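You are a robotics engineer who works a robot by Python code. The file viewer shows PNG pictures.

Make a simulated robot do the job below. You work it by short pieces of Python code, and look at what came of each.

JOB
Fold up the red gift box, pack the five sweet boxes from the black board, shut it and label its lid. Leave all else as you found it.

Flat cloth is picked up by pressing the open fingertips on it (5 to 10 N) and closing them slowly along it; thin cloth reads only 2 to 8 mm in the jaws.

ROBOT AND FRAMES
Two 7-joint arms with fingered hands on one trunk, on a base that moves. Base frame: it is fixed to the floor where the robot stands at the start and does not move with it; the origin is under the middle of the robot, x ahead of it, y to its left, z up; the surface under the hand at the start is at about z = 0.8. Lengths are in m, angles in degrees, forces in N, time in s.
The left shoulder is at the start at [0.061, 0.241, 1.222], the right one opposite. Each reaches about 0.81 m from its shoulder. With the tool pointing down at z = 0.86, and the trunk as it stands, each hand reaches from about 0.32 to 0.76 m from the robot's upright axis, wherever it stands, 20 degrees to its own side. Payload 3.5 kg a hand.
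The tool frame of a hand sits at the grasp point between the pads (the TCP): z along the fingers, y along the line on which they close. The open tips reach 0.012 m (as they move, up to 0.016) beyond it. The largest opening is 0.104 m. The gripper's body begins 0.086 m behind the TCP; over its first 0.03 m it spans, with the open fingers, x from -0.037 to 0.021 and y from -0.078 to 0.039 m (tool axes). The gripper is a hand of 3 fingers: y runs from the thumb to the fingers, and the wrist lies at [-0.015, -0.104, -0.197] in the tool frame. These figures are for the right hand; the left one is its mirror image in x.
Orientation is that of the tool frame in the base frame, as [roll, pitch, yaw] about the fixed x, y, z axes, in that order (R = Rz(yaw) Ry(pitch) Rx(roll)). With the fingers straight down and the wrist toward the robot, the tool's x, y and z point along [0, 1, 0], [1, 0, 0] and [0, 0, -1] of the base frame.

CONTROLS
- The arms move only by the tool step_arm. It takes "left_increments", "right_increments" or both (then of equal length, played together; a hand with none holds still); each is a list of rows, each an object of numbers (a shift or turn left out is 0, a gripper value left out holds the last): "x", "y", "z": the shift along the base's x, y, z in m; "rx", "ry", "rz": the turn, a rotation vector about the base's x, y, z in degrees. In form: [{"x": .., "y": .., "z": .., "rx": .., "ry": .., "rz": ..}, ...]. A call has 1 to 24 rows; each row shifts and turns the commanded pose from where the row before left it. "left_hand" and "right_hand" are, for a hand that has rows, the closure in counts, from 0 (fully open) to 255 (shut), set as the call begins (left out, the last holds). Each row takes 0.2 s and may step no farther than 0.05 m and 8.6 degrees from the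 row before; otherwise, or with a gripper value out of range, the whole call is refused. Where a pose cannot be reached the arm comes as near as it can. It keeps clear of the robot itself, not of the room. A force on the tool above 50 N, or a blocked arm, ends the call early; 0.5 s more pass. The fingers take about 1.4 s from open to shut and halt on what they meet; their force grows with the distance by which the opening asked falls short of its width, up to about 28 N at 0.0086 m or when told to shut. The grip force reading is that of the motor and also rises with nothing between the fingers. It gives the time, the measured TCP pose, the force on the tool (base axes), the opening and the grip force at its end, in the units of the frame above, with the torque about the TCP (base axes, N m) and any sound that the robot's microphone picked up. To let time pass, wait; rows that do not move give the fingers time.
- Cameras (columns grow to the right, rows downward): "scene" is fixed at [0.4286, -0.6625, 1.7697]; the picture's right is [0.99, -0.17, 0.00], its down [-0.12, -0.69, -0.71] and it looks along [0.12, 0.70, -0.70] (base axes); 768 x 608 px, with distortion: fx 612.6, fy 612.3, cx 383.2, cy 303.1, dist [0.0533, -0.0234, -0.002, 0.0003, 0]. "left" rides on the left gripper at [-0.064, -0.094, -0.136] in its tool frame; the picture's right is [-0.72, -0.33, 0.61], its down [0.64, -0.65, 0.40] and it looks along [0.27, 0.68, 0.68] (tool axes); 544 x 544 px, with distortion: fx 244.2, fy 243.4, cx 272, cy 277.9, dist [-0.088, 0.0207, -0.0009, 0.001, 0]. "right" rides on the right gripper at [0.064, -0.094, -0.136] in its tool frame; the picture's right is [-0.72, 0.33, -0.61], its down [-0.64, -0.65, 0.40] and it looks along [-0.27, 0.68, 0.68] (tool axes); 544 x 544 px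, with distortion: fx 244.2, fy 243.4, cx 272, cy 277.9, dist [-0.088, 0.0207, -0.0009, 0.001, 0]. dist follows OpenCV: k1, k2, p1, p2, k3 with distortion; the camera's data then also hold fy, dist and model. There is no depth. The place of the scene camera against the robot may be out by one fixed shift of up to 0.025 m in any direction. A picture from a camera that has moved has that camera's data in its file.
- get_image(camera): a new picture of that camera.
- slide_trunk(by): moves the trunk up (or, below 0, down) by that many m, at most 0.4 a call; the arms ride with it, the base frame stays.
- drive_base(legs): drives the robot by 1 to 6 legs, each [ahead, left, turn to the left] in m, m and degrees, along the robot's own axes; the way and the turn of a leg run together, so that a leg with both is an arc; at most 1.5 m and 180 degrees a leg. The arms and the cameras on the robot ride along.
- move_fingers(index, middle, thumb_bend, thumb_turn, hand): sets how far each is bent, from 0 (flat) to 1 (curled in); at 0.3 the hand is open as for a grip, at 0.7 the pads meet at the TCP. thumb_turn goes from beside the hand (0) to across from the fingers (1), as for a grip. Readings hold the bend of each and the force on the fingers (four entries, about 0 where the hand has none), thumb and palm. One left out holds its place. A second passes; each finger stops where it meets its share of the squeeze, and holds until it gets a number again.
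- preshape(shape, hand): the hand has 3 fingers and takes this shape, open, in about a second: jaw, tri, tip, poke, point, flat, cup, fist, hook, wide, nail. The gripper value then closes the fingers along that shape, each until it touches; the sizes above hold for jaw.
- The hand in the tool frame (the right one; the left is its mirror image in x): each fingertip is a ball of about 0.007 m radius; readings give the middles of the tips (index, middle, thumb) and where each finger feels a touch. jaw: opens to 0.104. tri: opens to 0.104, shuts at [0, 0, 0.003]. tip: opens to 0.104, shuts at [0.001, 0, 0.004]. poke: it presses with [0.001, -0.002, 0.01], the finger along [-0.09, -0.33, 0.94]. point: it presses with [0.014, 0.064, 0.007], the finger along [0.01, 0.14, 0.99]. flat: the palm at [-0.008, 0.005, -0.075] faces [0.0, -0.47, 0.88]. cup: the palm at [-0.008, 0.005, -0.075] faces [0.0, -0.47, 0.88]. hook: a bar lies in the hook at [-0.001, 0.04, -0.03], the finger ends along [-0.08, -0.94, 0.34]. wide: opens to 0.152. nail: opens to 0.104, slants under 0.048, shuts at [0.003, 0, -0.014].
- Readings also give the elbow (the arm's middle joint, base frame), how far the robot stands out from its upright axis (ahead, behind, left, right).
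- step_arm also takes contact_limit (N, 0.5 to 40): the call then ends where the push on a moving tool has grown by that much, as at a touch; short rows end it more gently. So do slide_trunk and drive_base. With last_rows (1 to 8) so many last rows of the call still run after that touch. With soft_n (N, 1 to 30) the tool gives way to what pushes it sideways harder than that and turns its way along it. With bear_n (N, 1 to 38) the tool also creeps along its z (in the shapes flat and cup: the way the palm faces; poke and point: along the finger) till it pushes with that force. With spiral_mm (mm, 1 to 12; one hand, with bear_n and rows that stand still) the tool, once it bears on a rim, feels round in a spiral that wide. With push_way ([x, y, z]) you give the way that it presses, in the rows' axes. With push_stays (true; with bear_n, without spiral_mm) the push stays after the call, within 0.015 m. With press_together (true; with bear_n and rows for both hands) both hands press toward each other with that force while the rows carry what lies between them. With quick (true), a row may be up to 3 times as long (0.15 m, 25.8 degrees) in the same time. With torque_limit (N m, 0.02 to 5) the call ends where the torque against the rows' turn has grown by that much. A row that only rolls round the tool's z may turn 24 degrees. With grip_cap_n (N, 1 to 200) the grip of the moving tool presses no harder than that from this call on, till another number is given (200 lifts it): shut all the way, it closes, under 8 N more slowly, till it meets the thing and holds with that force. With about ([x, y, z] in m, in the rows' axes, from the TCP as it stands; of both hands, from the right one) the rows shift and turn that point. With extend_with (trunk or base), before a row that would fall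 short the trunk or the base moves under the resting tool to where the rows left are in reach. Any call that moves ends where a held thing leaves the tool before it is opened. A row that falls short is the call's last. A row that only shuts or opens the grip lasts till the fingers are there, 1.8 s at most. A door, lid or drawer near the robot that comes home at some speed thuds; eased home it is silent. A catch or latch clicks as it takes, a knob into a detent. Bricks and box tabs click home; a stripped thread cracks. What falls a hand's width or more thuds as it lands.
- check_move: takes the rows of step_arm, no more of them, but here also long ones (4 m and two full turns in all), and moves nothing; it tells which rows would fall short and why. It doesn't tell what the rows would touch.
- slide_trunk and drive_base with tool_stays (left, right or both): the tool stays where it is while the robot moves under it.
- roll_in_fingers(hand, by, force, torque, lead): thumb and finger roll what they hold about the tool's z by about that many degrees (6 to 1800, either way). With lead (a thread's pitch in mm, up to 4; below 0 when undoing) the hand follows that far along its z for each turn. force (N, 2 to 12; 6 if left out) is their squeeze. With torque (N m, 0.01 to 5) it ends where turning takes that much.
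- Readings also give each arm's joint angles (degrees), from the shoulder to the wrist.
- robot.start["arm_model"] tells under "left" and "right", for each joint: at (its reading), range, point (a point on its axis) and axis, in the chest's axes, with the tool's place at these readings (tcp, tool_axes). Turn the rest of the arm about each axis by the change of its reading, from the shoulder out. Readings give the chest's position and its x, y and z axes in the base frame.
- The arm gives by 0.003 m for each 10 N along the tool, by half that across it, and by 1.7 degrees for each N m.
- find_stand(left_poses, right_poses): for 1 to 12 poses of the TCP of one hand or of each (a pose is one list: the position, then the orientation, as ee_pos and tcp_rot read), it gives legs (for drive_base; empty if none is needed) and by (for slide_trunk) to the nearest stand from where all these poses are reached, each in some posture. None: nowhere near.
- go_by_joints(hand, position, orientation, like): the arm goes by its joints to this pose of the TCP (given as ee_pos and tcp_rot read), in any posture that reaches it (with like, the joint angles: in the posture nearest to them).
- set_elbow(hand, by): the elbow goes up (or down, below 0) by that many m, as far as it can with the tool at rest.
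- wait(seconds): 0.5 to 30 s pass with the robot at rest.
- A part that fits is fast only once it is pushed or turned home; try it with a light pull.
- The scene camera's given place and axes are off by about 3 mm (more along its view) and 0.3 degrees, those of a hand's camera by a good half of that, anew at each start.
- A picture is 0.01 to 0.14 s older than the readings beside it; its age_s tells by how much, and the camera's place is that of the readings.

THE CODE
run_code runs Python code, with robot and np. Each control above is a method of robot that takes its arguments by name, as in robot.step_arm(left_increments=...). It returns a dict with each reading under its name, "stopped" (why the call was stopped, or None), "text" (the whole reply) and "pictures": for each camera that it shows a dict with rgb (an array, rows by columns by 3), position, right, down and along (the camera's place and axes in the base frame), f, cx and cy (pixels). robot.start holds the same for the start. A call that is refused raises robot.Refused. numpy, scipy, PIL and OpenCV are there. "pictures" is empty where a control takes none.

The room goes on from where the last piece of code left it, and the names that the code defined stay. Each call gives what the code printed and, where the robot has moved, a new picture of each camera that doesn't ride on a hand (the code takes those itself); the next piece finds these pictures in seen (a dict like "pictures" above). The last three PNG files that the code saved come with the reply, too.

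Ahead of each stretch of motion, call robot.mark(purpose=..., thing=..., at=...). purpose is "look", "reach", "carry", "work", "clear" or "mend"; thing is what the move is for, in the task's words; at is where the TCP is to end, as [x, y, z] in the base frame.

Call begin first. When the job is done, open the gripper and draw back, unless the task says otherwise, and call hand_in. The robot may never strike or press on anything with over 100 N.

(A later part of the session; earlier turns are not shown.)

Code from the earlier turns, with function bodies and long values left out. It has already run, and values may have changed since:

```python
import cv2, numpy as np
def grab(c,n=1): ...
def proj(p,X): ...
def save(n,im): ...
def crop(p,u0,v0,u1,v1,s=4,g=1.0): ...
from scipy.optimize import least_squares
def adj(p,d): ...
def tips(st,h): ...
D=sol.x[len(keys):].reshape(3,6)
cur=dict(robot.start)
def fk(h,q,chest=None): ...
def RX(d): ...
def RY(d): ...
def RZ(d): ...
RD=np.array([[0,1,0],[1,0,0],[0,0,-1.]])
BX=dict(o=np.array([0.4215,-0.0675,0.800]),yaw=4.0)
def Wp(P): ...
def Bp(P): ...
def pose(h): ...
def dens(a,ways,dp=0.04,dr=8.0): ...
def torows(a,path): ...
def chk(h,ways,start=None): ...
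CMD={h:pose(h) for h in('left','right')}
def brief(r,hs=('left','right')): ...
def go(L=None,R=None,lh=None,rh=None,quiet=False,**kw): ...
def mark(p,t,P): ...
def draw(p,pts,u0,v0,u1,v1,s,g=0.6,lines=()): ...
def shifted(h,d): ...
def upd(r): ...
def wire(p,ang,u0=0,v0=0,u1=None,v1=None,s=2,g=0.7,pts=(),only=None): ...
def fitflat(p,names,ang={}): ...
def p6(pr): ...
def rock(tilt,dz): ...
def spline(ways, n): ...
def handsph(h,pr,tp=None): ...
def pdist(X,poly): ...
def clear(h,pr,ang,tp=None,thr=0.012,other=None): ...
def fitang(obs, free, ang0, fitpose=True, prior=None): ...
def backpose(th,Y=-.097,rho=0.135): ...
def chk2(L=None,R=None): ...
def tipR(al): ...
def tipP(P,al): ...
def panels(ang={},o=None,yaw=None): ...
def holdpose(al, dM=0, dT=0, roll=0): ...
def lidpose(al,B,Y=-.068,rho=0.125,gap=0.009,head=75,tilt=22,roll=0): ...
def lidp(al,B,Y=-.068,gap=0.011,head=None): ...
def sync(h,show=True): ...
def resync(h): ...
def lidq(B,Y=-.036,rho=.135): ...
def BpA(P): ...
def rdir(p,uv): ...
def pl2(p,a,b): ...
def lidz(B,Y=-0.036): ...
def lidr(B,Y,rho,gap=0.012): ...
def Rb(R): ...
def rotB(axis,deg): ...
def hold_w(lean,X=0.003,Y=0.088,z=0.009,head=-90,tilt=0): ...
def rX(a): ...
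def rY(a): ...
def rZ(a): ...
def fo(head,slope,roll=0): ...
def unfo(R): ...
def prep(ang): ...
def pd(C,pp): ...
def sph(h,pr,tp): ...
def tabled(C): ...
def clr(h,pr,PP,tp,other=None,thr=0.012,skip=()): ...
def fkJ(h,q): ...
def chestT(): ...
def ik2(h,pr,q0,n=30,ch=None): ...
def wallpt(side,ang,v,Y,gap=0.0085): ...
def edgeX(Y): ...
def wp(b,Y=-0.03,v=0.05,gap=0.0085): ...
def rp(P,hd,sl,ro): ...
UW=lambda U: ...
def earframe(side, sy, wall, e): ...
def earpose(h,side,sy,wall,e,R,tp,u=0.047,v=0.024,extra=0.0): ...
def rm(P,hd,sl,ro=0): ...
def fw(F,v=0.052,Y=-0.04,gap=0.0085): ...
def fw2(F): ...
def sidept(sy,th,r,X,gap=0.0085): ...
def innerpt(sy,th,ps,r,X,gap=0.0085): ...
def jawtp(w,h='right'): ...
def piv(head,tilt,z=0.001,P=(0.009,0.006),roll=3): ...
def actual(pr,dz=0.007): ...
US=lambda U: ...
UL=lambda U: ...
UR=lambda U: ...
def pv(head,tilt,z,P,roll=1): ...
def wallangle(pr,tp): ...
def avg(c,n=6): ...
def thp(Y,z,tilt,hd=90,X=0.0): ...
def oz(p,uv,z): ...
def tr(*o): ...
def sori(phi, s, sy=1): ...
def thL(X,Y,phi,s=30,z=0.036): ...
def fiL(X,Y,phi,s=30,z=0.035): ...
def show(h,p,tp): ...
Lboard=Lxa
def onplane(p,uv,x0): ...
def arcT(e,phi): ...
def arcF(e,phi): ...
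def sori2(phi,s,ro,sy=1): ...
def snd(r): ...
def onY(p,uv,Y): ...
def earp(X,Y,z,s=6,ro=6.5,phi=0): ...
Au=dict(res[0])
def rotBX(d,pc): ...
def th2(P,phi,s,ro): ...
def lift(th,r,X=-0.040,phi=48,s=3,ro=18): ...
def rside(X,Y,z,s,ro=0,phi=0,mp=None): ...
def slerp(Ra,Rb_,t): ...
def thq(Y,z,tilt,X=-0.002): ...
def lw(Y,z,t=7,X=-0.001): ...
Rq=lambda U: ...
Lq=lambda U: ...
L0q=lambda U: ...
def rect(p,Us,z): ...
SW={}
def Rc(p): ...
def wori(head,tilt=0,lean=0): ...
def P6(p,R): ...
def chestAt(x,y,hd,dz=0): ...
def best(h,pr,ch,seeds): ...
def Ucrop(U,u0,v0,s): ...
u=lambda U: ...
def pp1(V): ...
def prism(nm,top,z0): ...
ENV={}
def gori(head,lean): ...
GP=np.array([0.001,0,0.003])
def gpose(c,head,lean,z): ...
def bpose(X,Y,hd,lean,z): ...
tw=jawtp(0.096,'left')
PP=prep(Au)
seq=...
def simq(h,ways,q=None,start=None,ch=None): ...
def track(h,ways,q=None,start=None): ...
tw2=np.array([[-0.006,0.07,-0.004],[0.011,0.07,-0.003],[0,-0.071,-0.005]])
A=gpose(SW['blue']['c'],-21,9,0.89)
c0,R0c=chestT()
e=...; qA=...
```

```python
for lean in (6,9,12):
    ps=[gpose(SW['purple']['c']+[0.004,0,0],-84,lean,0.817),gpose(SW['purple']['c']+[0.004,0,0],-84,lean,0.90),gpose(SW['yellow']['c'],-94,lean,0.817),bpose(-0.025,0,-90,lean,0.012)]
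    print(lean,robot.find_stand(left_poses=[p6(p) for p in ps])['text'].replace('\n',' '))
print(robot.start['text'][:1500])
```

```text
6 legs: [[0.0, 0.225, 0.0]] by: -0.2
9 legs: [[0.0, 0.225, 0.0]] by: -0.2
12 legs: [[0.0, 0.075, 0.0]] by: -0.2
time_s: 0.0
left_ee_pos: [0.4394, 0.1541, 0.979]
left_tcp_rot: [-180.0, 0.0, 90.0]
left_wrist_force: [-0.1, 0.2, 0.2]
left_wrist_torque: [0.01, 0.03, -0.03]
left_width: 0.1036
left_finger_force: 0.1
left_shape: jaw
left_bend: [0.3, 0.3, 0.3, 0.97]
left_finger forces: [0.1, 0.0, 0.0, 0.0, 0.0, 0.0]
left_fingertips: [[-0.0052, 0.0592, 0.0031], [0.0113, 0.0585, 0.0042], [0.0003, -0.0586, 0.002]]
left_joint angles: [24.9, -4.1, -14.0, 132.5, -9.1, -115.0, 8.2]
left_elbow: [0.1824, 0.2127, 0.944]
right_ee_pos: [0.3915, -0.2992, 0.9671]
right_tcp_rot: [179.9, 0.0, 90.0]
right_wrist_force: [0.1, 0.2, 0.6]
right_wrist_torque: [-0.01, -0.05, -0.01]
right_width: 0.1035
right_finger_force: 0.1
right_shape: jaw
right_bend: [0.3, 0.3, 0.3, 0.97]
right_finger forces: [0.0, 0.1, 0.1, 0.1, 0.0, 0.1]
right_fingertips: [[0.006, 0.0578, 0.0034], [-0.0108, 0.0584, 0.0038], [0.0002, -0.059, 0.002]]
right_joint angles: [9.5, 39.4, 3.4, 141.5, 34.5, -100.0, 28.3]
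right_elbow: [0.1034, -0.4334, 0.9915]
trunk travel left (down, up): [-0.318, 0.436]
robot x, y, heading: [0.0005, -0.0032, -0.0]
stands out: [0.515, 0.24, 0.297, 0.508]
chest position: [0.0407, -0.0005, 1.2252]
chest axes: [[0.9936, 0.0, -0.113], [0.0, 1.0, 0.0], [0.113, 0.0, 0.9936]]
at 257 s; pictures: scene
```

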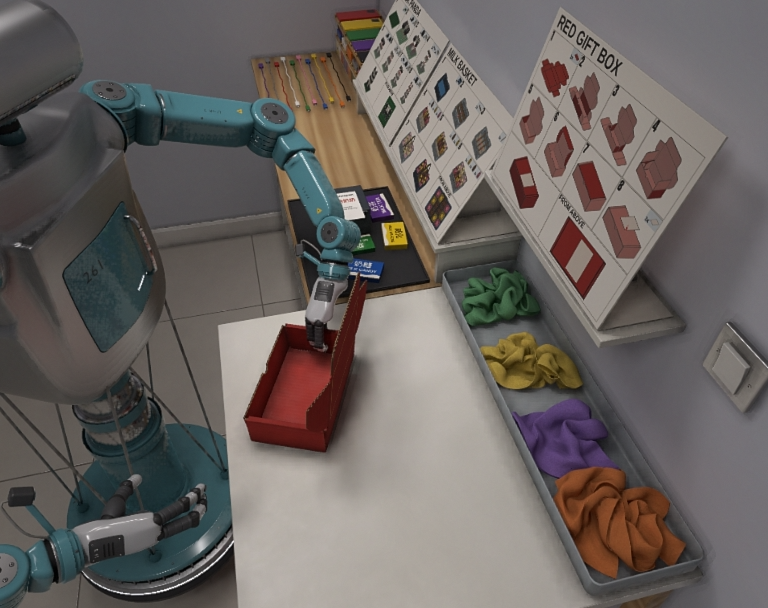

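```python
c0,R0c=chestT()
dB=np.array([0.0,0.11,0]); ch=(c0+dB,R0c)
seq=[gpose(SW['blue']['c'],-21,9,0.817),bpose(0,0.22,-50,9,0.11),bpose(0.035,0,-90,9,0.10),bpose(0.035,0,-90,9,0.012),bpose(0.02,0,-90,9,0.10),bpose(0,0.25,-45,9,0.11),gpose(SW['green']['c'],6,9,0.817),bpose(0,0.25,-45,9,0.11),bpose(0.035,0,-90,9,0.03),bpose(0,0.25,-80,9,0.11),gpose(SW['yellow']['c'],-94,9,0.89),gpose(SW['yellow']['c'],-94,9,0.817),bpose(0,0.25,-80,9,0.11),bpose(-0.027,0,-90,9,0.012),bpose(0,0.25,-80,9,0.11),gpose(SW['purple']['c'],-84,9,0.92),gpose(SW['purple']['c'],-84,9,0.817),bpose(0,0.25,-80,9,0.11),gpose((0.535,0.695),4,0,0.92),gpose((0.535,0.695),4,0,0.817)]
qA,e,el,wr=ik2('left',A,[59,67,-71,113,36,-61,52],50,ch); print(qA.round(0))
simq('left',seq,qA,A,ch)
# joint move after the step
st=shifted('left',[-0.03,0.02,0.085]); q0=track('left',[shifted('left',[0,0,0.06]),st]); print(q0.round(0))
for seed in ([25,30,-20,105,35,-75,-15],[50,40,-50,105,50,-65,0],[70,50,-80,105,70,-45,-15]):
    qA,e,el,wr=ik2('left',A,seed,50,ch); pts=[];w={}
    for s in np.linspace(0,1,21):
        p,R,P,Ax=fk('left',q0+(qA-q0)*s,ch); pts.append(Bp(p))
        for k,v in clr('left',(p,R),{**PP,**ENV},tw2,thr=0.04).items(): w[k]=min(w.get(k,99),v)
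    pts=np.array(pts); print(qA.round(0),pts[::4].round(2).tolist(),'len',np.linalg.norm(np.diff(pts,axis=0),axis=1).sum().round(2),w)
```

```text
[ 63.  48. -72. 107.  31. -74.  56.]
[0.035 0.364 0.019] q [ 56.  45. -75.  99.  24. -66.  59.] err 0.0 elbowB [-0.26  0.55  0.28]
[-0.001  0.219  0.113] q [ 71.  42. -80. 110.  50. -57.  19.] err 0.0 elbowB [-0.22  0.53  0.32]
[0.034 0.    0.103] q [ 77.  -0. -81.  59.  84. -52. -41.] err 0.0 elbowB [-0.15  0.33  0.32]
[0.034 0.    0.015] q [ 68.  -6. -82.  44.  86. -46. -55.] err 0.0 elbowB [-0.17  0.3   0.28]
[ 0.019 -0.     0.103] q [ 77.   2. -83.  65.  82. -52. -36.] err 0.0 elbowB [-0.15  0.34  0.32]
[-0.001  0.249  0.113] q [ 72.  46. -81. 112.  49. -56.  24.] err 0.0 elbowB [-0.23  0.55  0.33]
[0.    0.447 0.019] q [ 55.  52. -75. 102.  23. -79.  81.] err 0.0 elbowB [-0.28  0.57  0.29]
[-0.001  0.249  0.113] q [ 72.  46. -82. 112.  49. -56.  24.] err 0.0 elbowB [-0.23  0.55  0.33]
[0.034 0.    0.033] q [ 71.  -4. -85.  49.  88. -46. -51.] err 0.0001 elbowB [-0.17  0.3   0.3 ]
[-0.001  0.25   0.113] q [ 76.  46. -83. 100.  88. -48. -36.] err 0.0 elbowB [-0.23  0.55  0.34]
[0.086 0.507 0.092] q [ 74.  47. -72.  45. 116. -67. -91.] err 0.0001 elbowB [-0.23  0.56  0.34]
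[0.086 0.507 0.019] q [  69.   36.  -70.   25.  119.  -67. -106.] err 0.0002 elbowB [-0.21  0.51  0.31]
[-0.001  0.25   0.113] q [ 77.  46. -84. 100.  88. -48. -36.] err 0.0001 elbowB [-0.23  0.55  0.35]
[-0.028  0.     0.015] q [ 69.   4. -92.  70.  75. -41. -30.] err 0.0 elbowB [-0.17  0.34  0.28]
[-0.001  0.25   0.113] q [ 77.  46. -85. 100.  88. -48. -36.] err 0.0 elbowB [-0.22  0.55  0.35]
[0.024 0.615 0.122] q [ 73.  65. -73.  54. 122. -67. -90.] err 0.0 elbowB [-0.3   0.61  0.37]
[0.024 0.615 0.019] q [  63.   53.  -72.   35.  127.  -64. -105.] err 0.0001 elbowB [-0.27  0.58  0.32]
[-0.001  0.25   0.113] q [ 79.  46. -86. 100.  89. -47. -36.] err 0.0001 elbowB [-0.22  0.55  0.35]
[-0.095  0.619  0.123] q [ 69.  97. -85. 116.  46. -46.  65.] err 0.0 elbowB [-0.45  0.65  0.43]
[-0.095  0.619  0.019] q [ 61.  87. -95. 106.  26. -36.  84.] err 0.0 elbowB [-0.41  0.65  0.39]
[  88.   49. -102.  102.  -63.   43.  123.]
[ 30.  20. -19. 107.   8. -89.  17.] [[-0.07, 0.24, 0.11], [0.0, 0.12, 0.22], [0.09, 0.11, 0.31], [0.15, 0.2, 0.31], [0.14, 0.31, 0.21], [0.04, 0.36, 0.09]] len 0.74 {}
[ 44.  40. -45. 107.  23. -82.  41.] [[-0.07, 0.24, 0.11], [-0.0, 0.15, 0.19], [0.08, 0.16, 0.25], [0.13, 0.23, 0.24], [0.12, 0.31, 0.17], [0.04, 0.36, 0.09]] len 0.58 {'mid-tuck': 35}
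[ 63.  48. -71. 107.  31. -75.  56.] [[-0.07, 0.24, 0.11], [-0.01, 0.17, 0.18], [0.06, 0.17, 0.22], [0.11, 0.23, 0.21], [0.11, 0.31, 0.16], [0.04, 0.36, 0.09]] len 0.49 {'mid-tuck': 28, 'idx-tuck': 32}
at 257 s; pictures: none, as the robot has not moved
```

```python
resync('left')
st=shifted('left',[-0.035,0.035,0.095])
mark('clear','red gift box',st[0])
pL=[CMD['left']]+spline([CMD['left'],shifted('left',[-0.003,0.002,0.055]),st],6)
r=go(L=pL,lh=50,grip_cap_n=10)
def drive(dxy,th=0.0):
    x0,y0,h0=cur['robot x, y, heading']
    dl=RZ(-h0-th/2)@np.array([dxy[0],dxy[1],0])/np.sinc(np.radians(th/2)/np.pi)
    r=upd(robot.drive_base(legs=[[float(dl[0]),float(dl[1]),float(th)]]))
    x1,y1,h1=cur['robot x, y, heading']
    for h in ('left','right'):
        CMD[h]=(np.array([x1,y1,0])+RZ(h1-h0)@(CMD[h][0]-[x0,y0,0]),RZ(h1-h0)@CMD[h][1])
    print(cur['robot x, y, heading'],r.get('stopped')); return r
if not r.get('stopped'):
    mark('reach','blue sweet box',A[0])
    r=drive((-0.003,0.107)); brief(cur)
    print(cur['left_fingertips'])
    Sx=adj(grab('scene'),D[2]); Rx=adj(grab('right'),D[1]); save('s.png',wire(Sx,Au,200,240,400,480,5)); save('r.png',wire(Rx,Au))
```

```text
left joints allow a turn about the tool's z of: [320.0, -20.0]
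L B [-0.0341  0.1514  0.1236] rot [174.0, 0.0, -22.0] F [-0.4, 0.5, 1.0] w 0.1214 gf 0.1 ff [0.1, 0.0, 0.0, 0.1, 0.0, 0.0] q [  88   52 -101  104  -62   45  122]
   tipsB [[-0.0421, 0.0842, 0.1329], [-0.0258, 0.0838, 0.1315], [-0.0315, 0.2213, 0.1208]] bend [0.25, 0.25, 0.0, 0.99] cmd-meas [-0.0004 -0.0007 -0.0003]
[-0.0236, 0.3534, -19.7] None
L B [-0.0744  0.2503  0.1236] rot [174.0, 0.0, -22.0] F [-0.3, 0.0, -0.8] w 0.1214 gf 0.0 ff [0.0, 0.0, 0.0, 0.1, 0.1, 0.0] q [  88   52 -101  104  -62   45  122]
   tipsB [[-0.0825, 0.1831, 0.1329], [-0.0662, 0.1827, 0.1315], [-0.0719, 0.3201, 0.1208]] bend [0.25, 0.25, 0.0, 0.99] cmd-meas [-0.004  -0.0024 -0.0003]
R B [-0.1488 -0.2024  0.1462] rot [-179.7, -64.8, 68.0] F [0.8, 0.5, 0.0] w 0.0849 gf 0.0 ff [0.0, 0.1, 0.0, 0.0, 0.1, 0.0] q [-50  67  26 112 -26  33 150]
   tipsB [[-0.0992, -0.1978, 0.1497], [-0.0983, -0.2051, 0.1348], [-0.1989, -0.1984, 0.1458]] bend [0.37, 0.37, 0.38, 0.98] cmd-meas [-0.0054 -0.0033  0.0003]
[[-0.0063, 0.068, -0.0022], [0.01, 0.0678, -0.0008], [0.0007, -0.0698, -0.0045]]
at 263 s; pictures: scene, s.png, r.png
```

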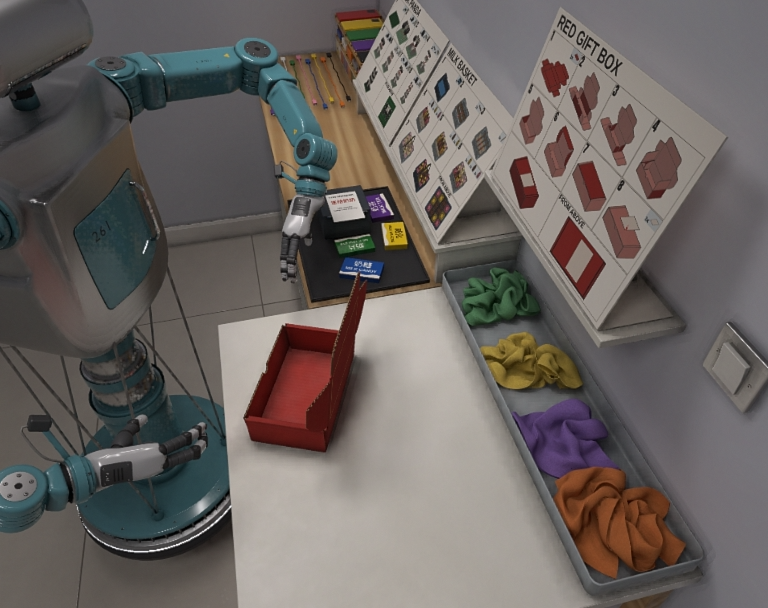

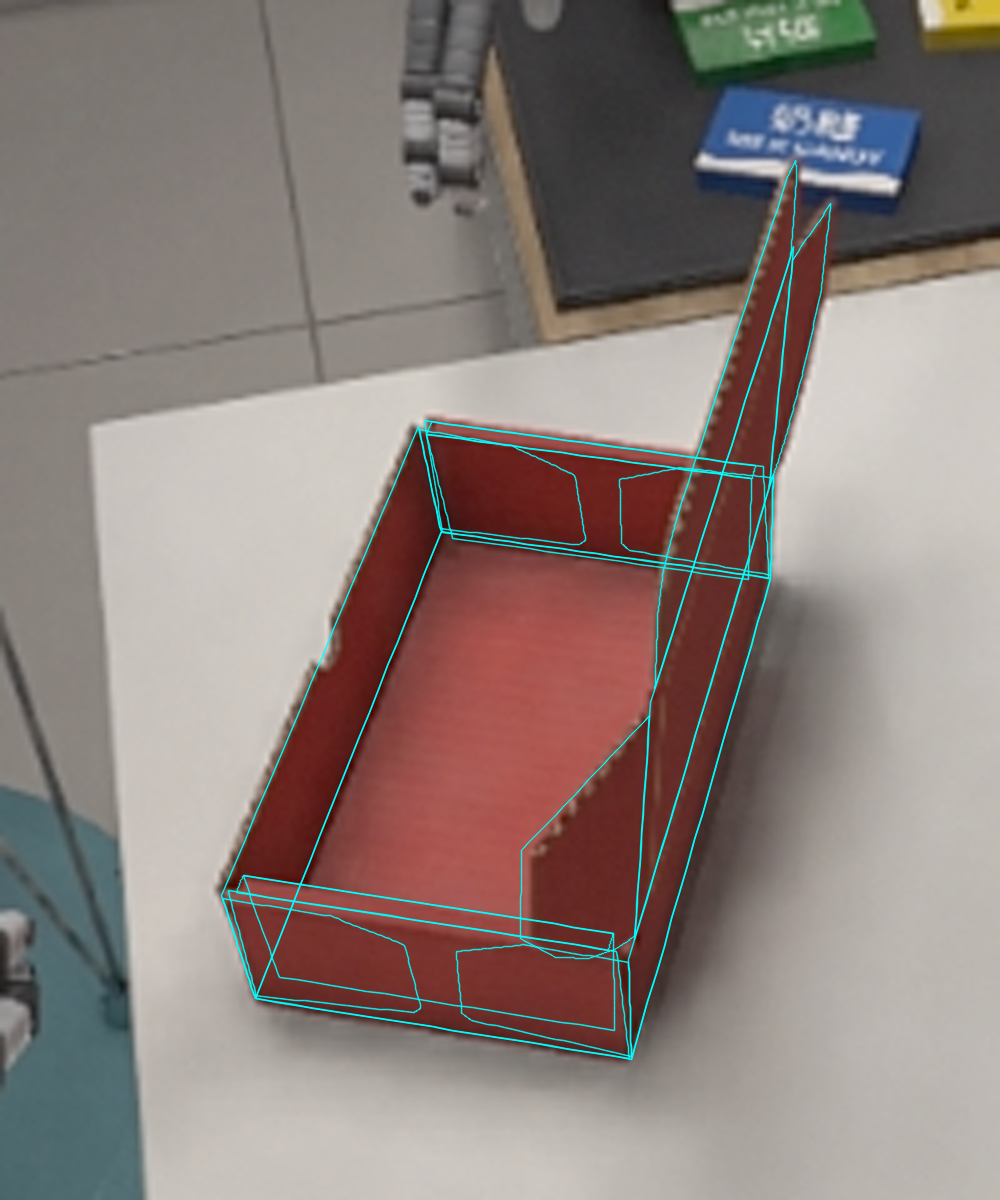

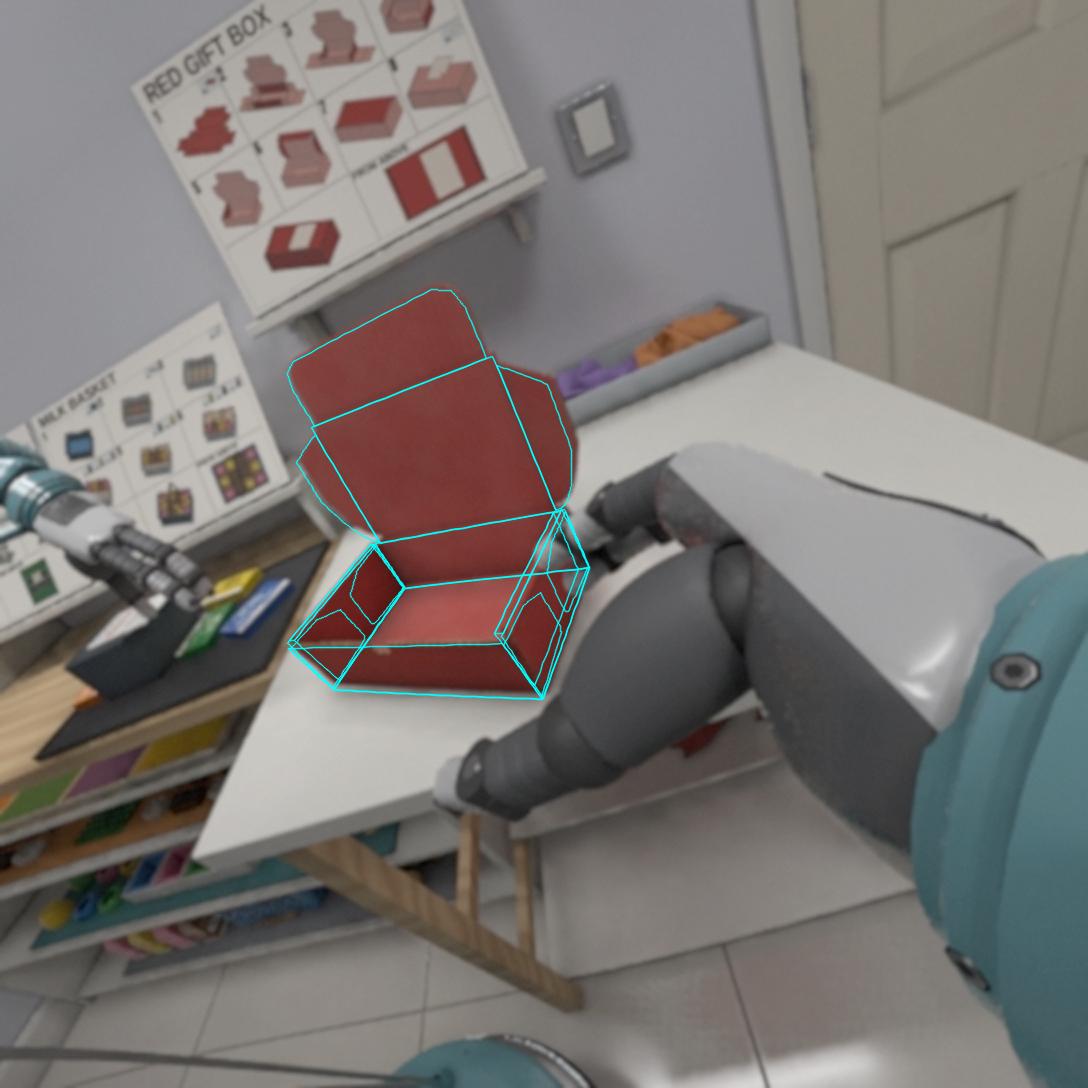

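```python
resync('left'); resync('right')
A=gpose(SW['blue']['c'],-21,9,0.89)
qA,e,el,wr=ik2('left',A,[50,40,-50,105,50,-65,0],50); q0=np.array(cur['left_joint angles']); w={}
for s in np.linspace(0,1,21):
    p,R,P,Ax=fk('left',q0+(qA-q0)*s)
    for k,v in clr('left',(p,R),{**PP,**ENV},tw2,thr=0.04).items(): w[k]=min(w.get(k,99),v)
print(qA.round(0),w)
a6=p6(A)
r=upd(robot.go_by_joints(hand='left',position=a6[:3],orientation=a6[3:],like=[float(v) for v in qA]))
CMD['left']=A; resync('left'); brief(r,['left']); print(pose('left')[0]-A[0])
L1=adj(grab('left',2),D[0]); S1=adj(grab('scene',2),D[2])
lines=[(v['P'][i],v['P'][(i+1)%4]) for k,v in SW.items() for i in range(4)]
save('l.png',draw(L1,[],0,0,544,544,2,0.7,lines)); save('l0.png',crop(L1,0,0,544,544,2,0.8))
```

```text
[ 44.  40. -45. 107.  23. -82.  40.] {}
L B [0.0342 0.364  0.0917] rot [179.7, -9.0, 68.8] F [-0.2, 0.3, 0.9] w 0.1214 gf 0.1 ff [0.1, 0.0, 0.0, 0.0, 0.0, 0.1] q [ 43  40 -44 107  23 -82  40]
   tipsB [[0.1021, 0.3565, 0.0932], [0.1021, 0.3728, 0.0944], [-0.0356, 0.3649, 0.0959]] bend [0.25, 0.25, 0.0, 0.99] cmd-meas [ 0.0019 -0.0002  0.0008]
[-0.0011606   0.00029603 -0.00060663]
at 266 s; pictures: scene, l.png, l0.png
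```

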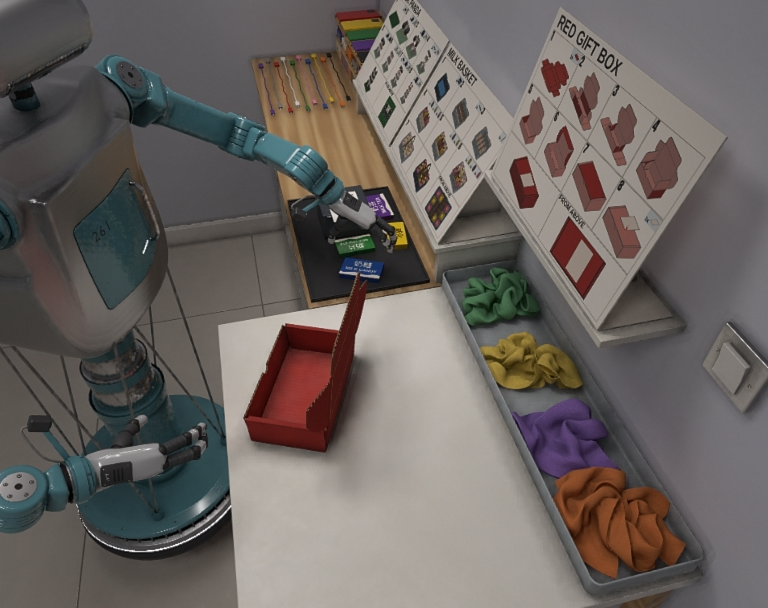

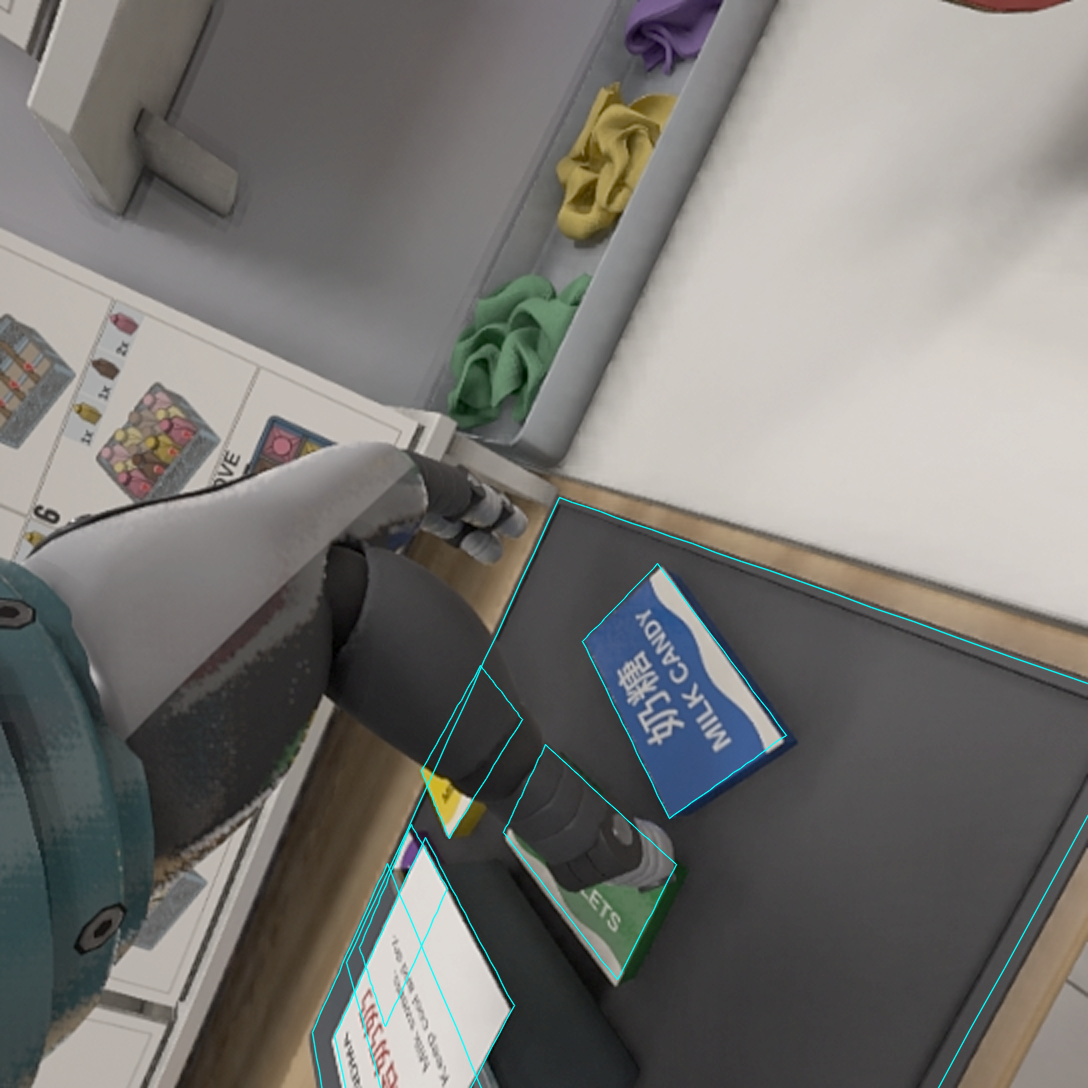

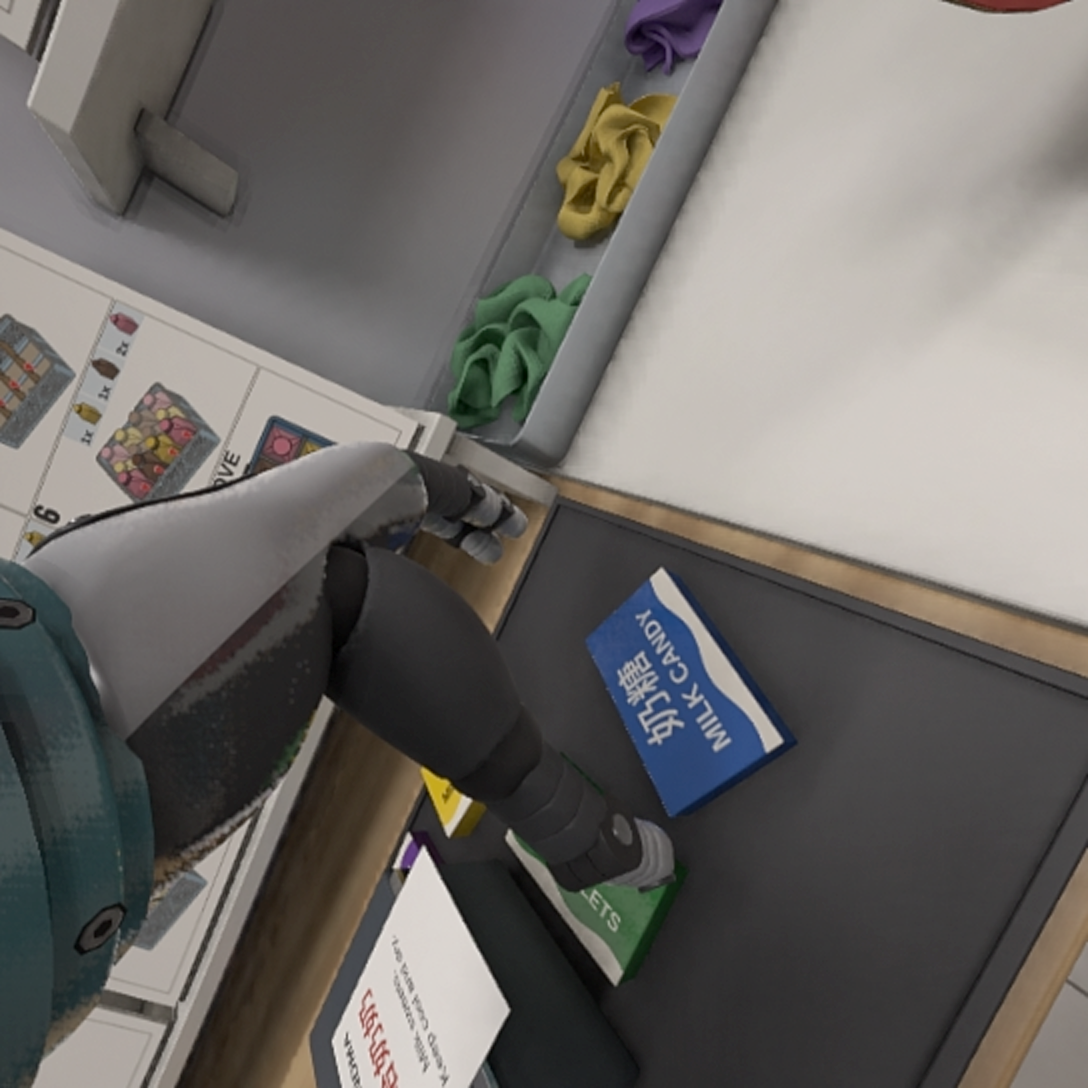

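```python
S1=adj(grab('scene',6),D[2])
save('s.png',crop(S1,325,225,415,290,12,0.7))
save('l.png',crop(L1,280,275,410,420,8,0.6))
save('lb.png',crop(Lboard,50,105,190,170,8,0.7))
```

```text
at 266 s; pictures: s.png, l.png, lb.png
```

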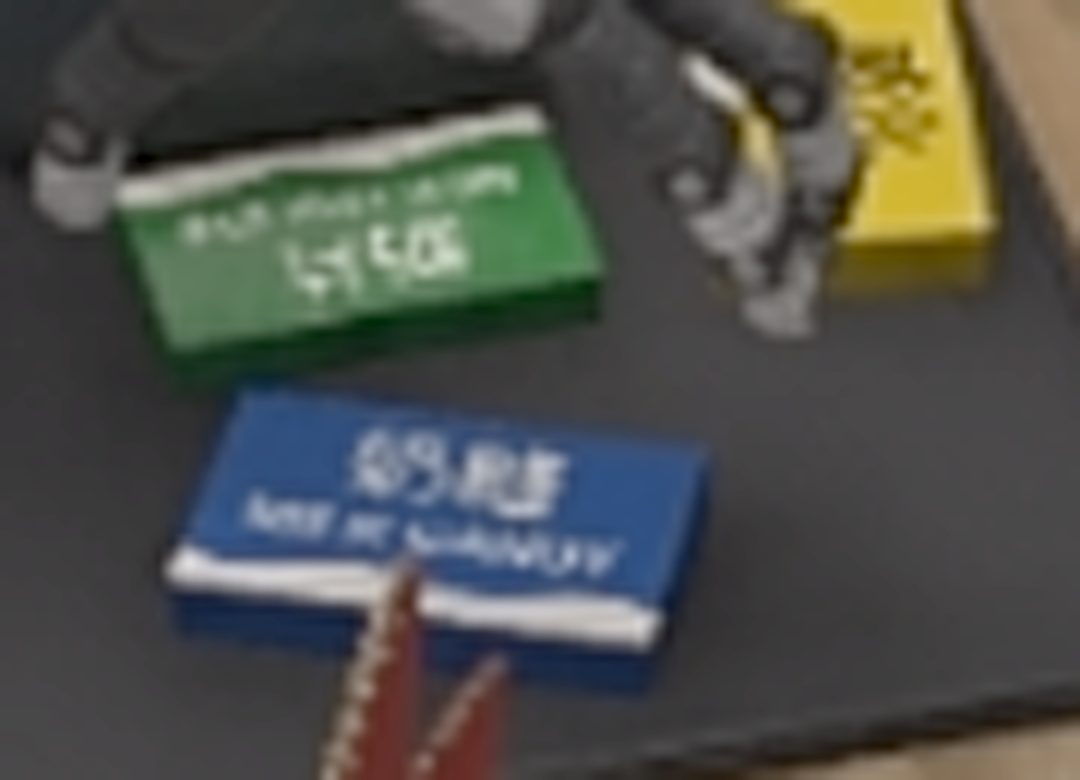

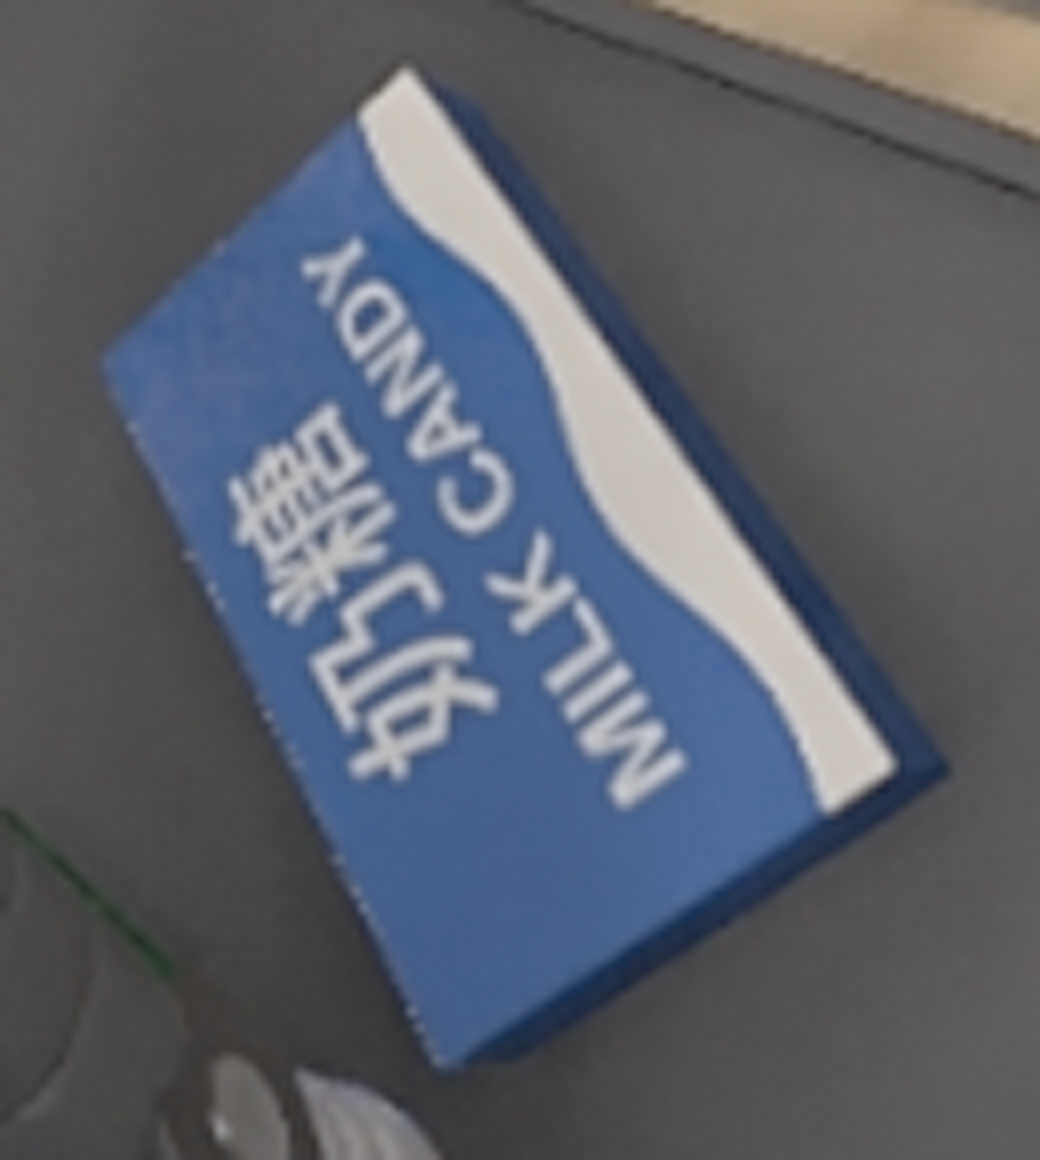

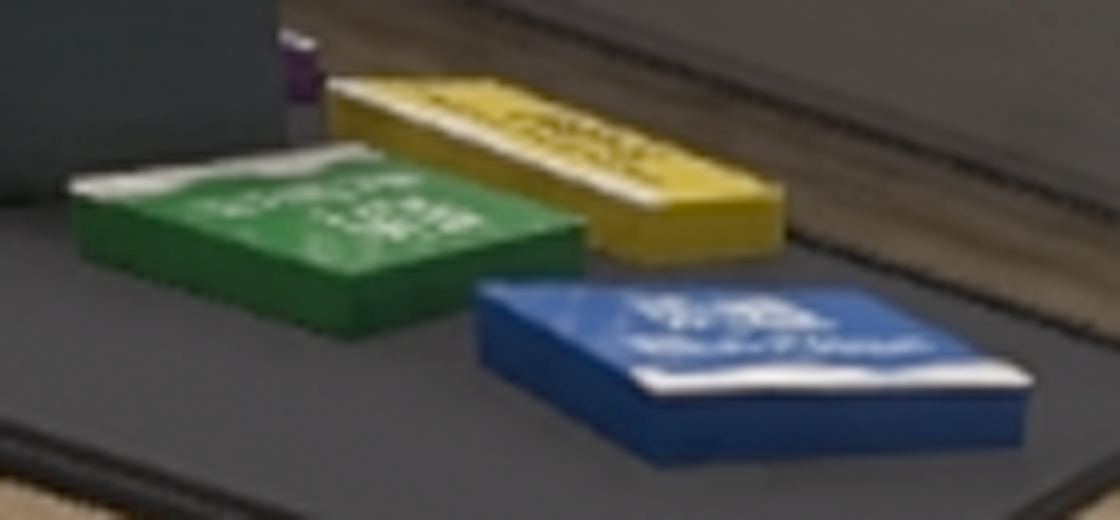

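```python
us=lambda U:Ucrop(U,325,225,12); ul=lambda U:Ucrop(U,280,275,8); ub=lambda U:Ucrop(U,50,105,8); u2=lambda U:Ucrop(U,0,0,2)
def swc(x,i,top=1):
    sx,sy=[(-1,-1),(1,-1),(1,1),(-1,1)][i]
    return np.array([x[0],x[1],x[5] if top else x[6]])+RZ(x[2])@[sx*x[3]/2,sy*x[4]/2,0]
def fitsw(x0,obs):
    x0=np.array(x0,float)
    f=lambda x:np.r_[np.concatenate([proj(c,swc(x,i,t))-uv for c,i,t,uv in obs]),(x-x0)*[20,20,.02,50,50,50,50]]
    s=least_squares(f,x0,loss='soft_l1',x_scale=[.001,.001,.5,.001,.001,.001,.001]); print(s.x.round(4),np.abs(s.fun[:-7]).reshape(-1,2).max(1).round(1)); return s.x
SX={}
SX['blue']=fitsw([0.569,0.411,-21,0.096,0.059,0.8235,0.807],[(L1,0,1,ul((897,767))),(L1,1,1,ul((408,64))),(L1,2,1,ul((99,364))),(L1,3,1,ul((441,1072))),(L1,0,0,ul((950,770))),(L1,1,0,ul((478,102))),
 (S1,0,1,us((165,579))),(S1,1,1,us((651,648))),(S1,2,1,us((713,450))),(S1,3,1,us((248,383))),(S1,0,0,us((172,632))),(S1,1,0,us((650,698))),
 (Lboard,0,1,ub((655,393))),(Lboard,1,1,ub((1035,382))),(Lboard,3,1,ub((473,285))),(Lboard,0,0,ub((655,468))),(Lboard,1,0,ub((1024,444))),(Lboard,3,0,ub((478,358)))])
SX['green']=fitsw([0.565,0.501,6,0.09,0.056,0.8235,0.807],[(L1,3,1,u2((619,984))),(L1,2,1,u2((506,835))),(L1,0,1,u2((677,867))),(L1,0,0,u2((688,868))),
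 (S1,0,1,us((172,356))),(S1,1,1,us((605,272))),(S1,2,1,us((535,103))),(S1,3,1,us((112,183))),(S1,1,0,us((600,320))),
 (Lboard,0,1,ub((349,275))),(Lboard,1,1,ub((586,222))),(Lboard,3,1,ub((68,187))),(Lboard,0,0,ub((350,342))),(Lboard,3,0,ub((78,252)))])
SX['yellow']=fitsw([0.667,0.525,-3,0.056,0.092,0.8235,0.807],[(L1,3,1,u2((450,838))),(S1,1,1,us((997,233))),(S1,1,0,us((987,286))),(S1,3,1,us((686,60))) if 0 else (Lboard,0,1,ub((652,207))),(Lboard,1,1,ub((786,190))),(Lboard,3,1,ub((325,82))),(Lboard,2,1,ub((490,75))),(Lboard,0,0,ub((651,269))),(Lboard,1,0,ub((783,250)))])
```

```text
[  0.568    0.4115 -22.0394   0.0948   0.0583   0.8227   0.8084] [0.2 0.4 0.1 0.4 0.3 0.8 0.2 0.5 0.3 0.5 0.2 0.3 0.4 0.3 0.4 0.3 0.6 0.4]
[0.5643 0.5042 5.9847 0.0906 0.0551 0.8209 0.8098] [0.3 0.7 2.4 0.6 0.4 0.  0.6 0.4 0.5 0.9 1.4 0.7 1.3 0.6]
[ 0.6661  0.5262 -3.1016  0.0556  0.0895  0.8241  0.8087] [0.4 1.  0.5 0.6 0.3 0.3 1.1 0.1 0.3]
at 266 s; pictures: none, as the robot has not moved
```

```python
def gori(head,lean,pitch=1.0): return RZ(head)@RX(lean)@RY(-pitch)@RD
print((gori(0,0)@[0,-0.055,0]).round(4))
def down(h,tgt,n=4):
    a=CMD[h]; ss=1-(1-np.arange(1,n+1)/n)**1.7; return [(a[0]+(tgt[0]-a[0])*s,slerp(a[1],tgt[1],s)) for s in ss]
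def corr(h,tgt,k=0.7): return (tgt[0]+k*np.clip(CMD[h][0]-pose(h)[0],-0.003,0.003),tgt[1])
gb=gpose(SX['blue'][:2],SX['blue'][2],9,0.8175)
mark('reach','blue sweet box',gb[0])
r=go(L=down('left',corr('left',gb)),lh=58)
print(pose('left')[0]-gb[0],tips(cur,'left').round(4))
if not r.get('stopped') and np.linalg.norm(pose('left')[0]-gb[0])<0.004:
    r=go(L=[CMD['left']],lh=255,grip_cap_n=10); print(tips(cur,'left').round(4),cur.get('left_touch'))
    L2=adj(grab('left'),D[0]); save('l.png',crop(L2,140,180,420,480,3,0.7))
```

```text
[-0.055  0.    -0.001]
left joints allow a turn about the tool's z of: [120.0, -130.0]
L B [0.0349 0.365  0.0186] rot [179.3, -9.2, 68.2] F [-0.5, 0.8, 0.1] w 0.1183 gf 0.0 ff [0.1, 0.0, 0.0, 0.0, 0.0, 0.0] q [ 37  38 -46  99  16 -70  41]
   tipsB [[0.0997, 0.3571, 0.0191], [0.101, 0.3746, 0.0212], [-0.0308, 0.3664, 0.02]] bend [0.28, 0.26, 0.09, 0.97] cmd-meas [ 0.0006 -0.0005  0.0017]
[ 0.00075358  0.00029378 -0.00120618] [[0.6262 0.3805 0.8196]
 [0.6335 0.3964 0.8217]
 [0.5072 0.4349 0.8205]]
left joints allow a turn about the tool's z of: [120.0, -130.0]
L B [0.0336 0.3649 0.0192] rot [179.4, -9.2, 68.3] F [1.0, -0.3, 1.3] w 0.0964 gf 10.0 ff [1.9, 1.2, 0.0, 0.0, 2.2, 0.1] q [ 37  38 -46  99  16 -70  41]
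   tipsB [[0.0883, 0.3578, 0.0154], [0.0856, 0.3751, 0.0173], [-0.0225, 0.3669, 0.0172]] bend [0.32, 0.35, 0.32, 0.97] cmd-meas [ 0.0018 -0.0009  0.0011]
[[0.6157 0.3851 0.8159]
 [0.6192 0.4022 0.8178]
 [0.5152 0.4324 0.8177]] [[-0.0075, 0.0467, -0.0043], [0.0104, 0.0461, 0.0043], [-0.001, -0.0495, -0.0044]]
at 268 s; pictures: scene, l.png
```

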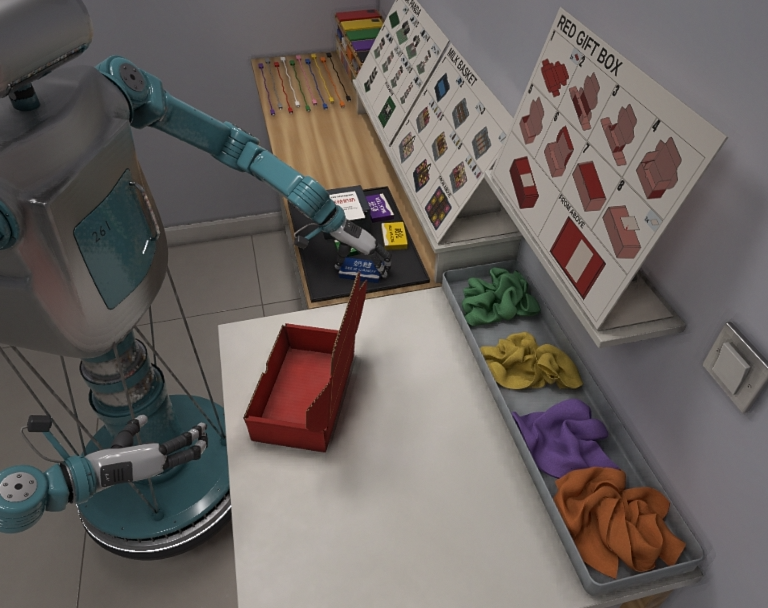

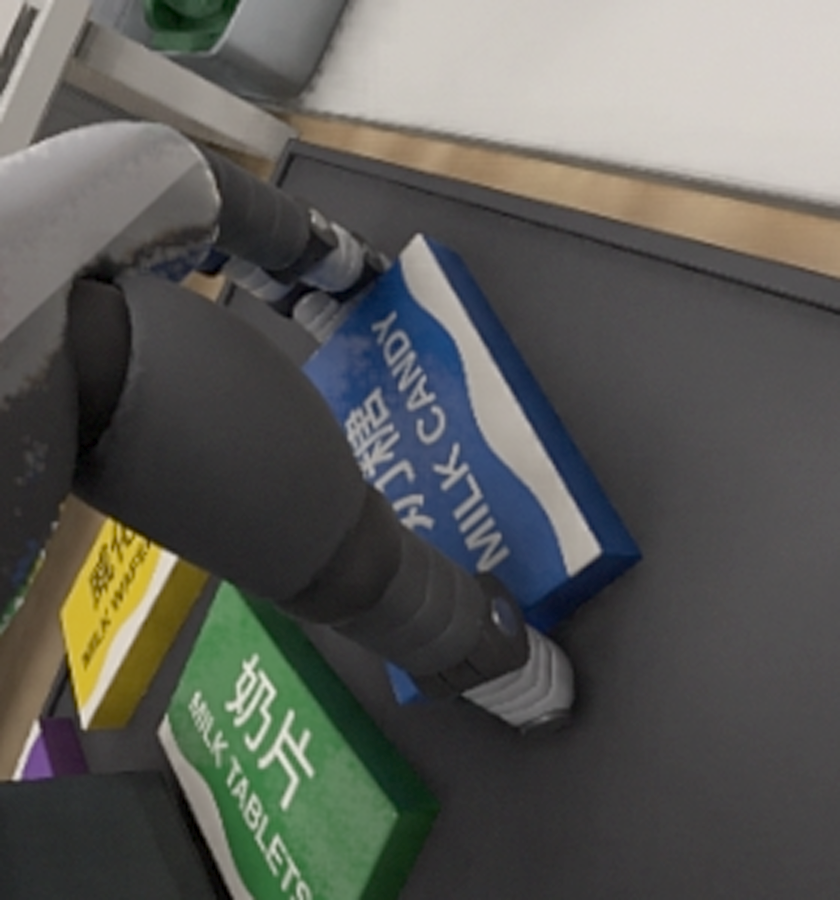

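```python
uu=lambda U:Ucrop(U,140,180,3)
xb=fitsw(SX['blue'],[(L2,1,1,uu((421,234))),(L2,0,1,uu((602,554))),(L2,0,0,uu((641,558))),(L2,1,0,uu((453,250))),(L2,3,1,uu((400,704)))])
def inhand(x,h='left'):
    p,R=pose(h); return (R.T@(np.array([x[0],x[1],0.8084])-p),R.T@RZ(x[2]),x[3],x[4],x[5]-0.8084)
def putp(ih,X,Y,zb,hd=-90):   # hand pose that puts the sweet's bottom centre at box (X,Y,zb)
    R=RZ(BX['yaw']+hd)@ih[1].T; return (Wp([X,Y,zb])-R@ih[0],R)
def swpts(ih,pr):
    return np.array([pr[0]+pr[1]@(ih[0]+ih[1]@[sx*ih[2]/2,sy*ih[3]/2,z]) for sx in np.linspace(-1,1,7) for sy in np.linspace(-1,1,5) for z in (0,ih[4])])
def swclr(ih,pr,PPx,thr=0.012):
    C=swpts(ih,pr); o={}
    for k,pp in PPx.items():
        d=pd(C,pp).min()-0.0012
        if d<thr: o['sweet-'+k]=int(round(d*1000))
    return o
ih=inhand(xb); print(ih[0].round(4))
tp=np.array(cur['left_fingertips']); PP=prep(Au)
a=CMD['left']
ways=[a,(a[0]+[-0.004,-0.003,0.035],a[1]),putp(ih,0.005,0.27,0.095,-35),putp(ih,0.008,0.12,0.095,-80),putp(ih,0.022,0.015,0.075,-90),putp(ih,0.033,0,0.03),putp(ih,0.0345,0,0.007)]
pL=spline(ways,20)
for p in pL: print(Bp(p[0]).round(3),clr('left',p,{**PP,**ENV},tp,thr=0.012),swclr(ih,p,{**PP,**ENV}))
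rows=torows(a,pL); print(max(np.linalg.norm([r_['x'],r_['y'],r_['z']]) for r_ in rows),max(np.linalg.norm([r_['rx'],r_['ry'],r_['rz']]) for r_ in rows))
print(chk2(L=pL))
```

```text
[  0.5701   0.4127 -22.1318   0.0957   0.0584   0.8227   0.8095] [0.2 0.2 0.4 0.4 0.3]
[0.001  0.0021 0.0116]
[0.034 0.362 0.049] {} {}
[0.031 0.356 0.064] {} {}
[0.026 0.347 0.076] {} {}
[0.02  0.333 0.087] {} {}
[0.014 0.315 0.096] {} {}
[0.007 0.295 0.103] {} {}
[0.002 0.275 0.106] {} {}
[0.    0.256 0.106] {} {}
[-0.001  0.236  0.106] {} {}
[-0.001  0.216  0.106] {} {}
[-0.001  0.194  0.106] {} {}
[0.001 0.172 0.106] {} {}
[0.003 0.148 0.106] {} {}
[0.005 0.122 0.106] {} {}
[0.007 0.091 0.105] {} {}
[0.011 0.057 0.099] {} {}
[0.016 0.029 0.092] {} {}
[0.022 0.011 0.078] {} {}
[0.03  0.002 0.044] {} {'sweet-B': 9}
[0.032 0.002 0.018] {'idx-base': 5, 'mid-base': 7, 'thb-base': 6, 'idx-table': 7, 'mid-table': 9, 'thb-table': 8} {'sweet-base': 5, 'sweet-B': 6}
0.03557619918079938 8.576515144175898
every row is in reach
left fingertips at the last pose, as now bent (base frame): [[0.414, 0.022, 0.814], [0.43, 0.019, 0.817], [0.457, 0.125, 0.816]]
at 268 s; pictures: scene
```

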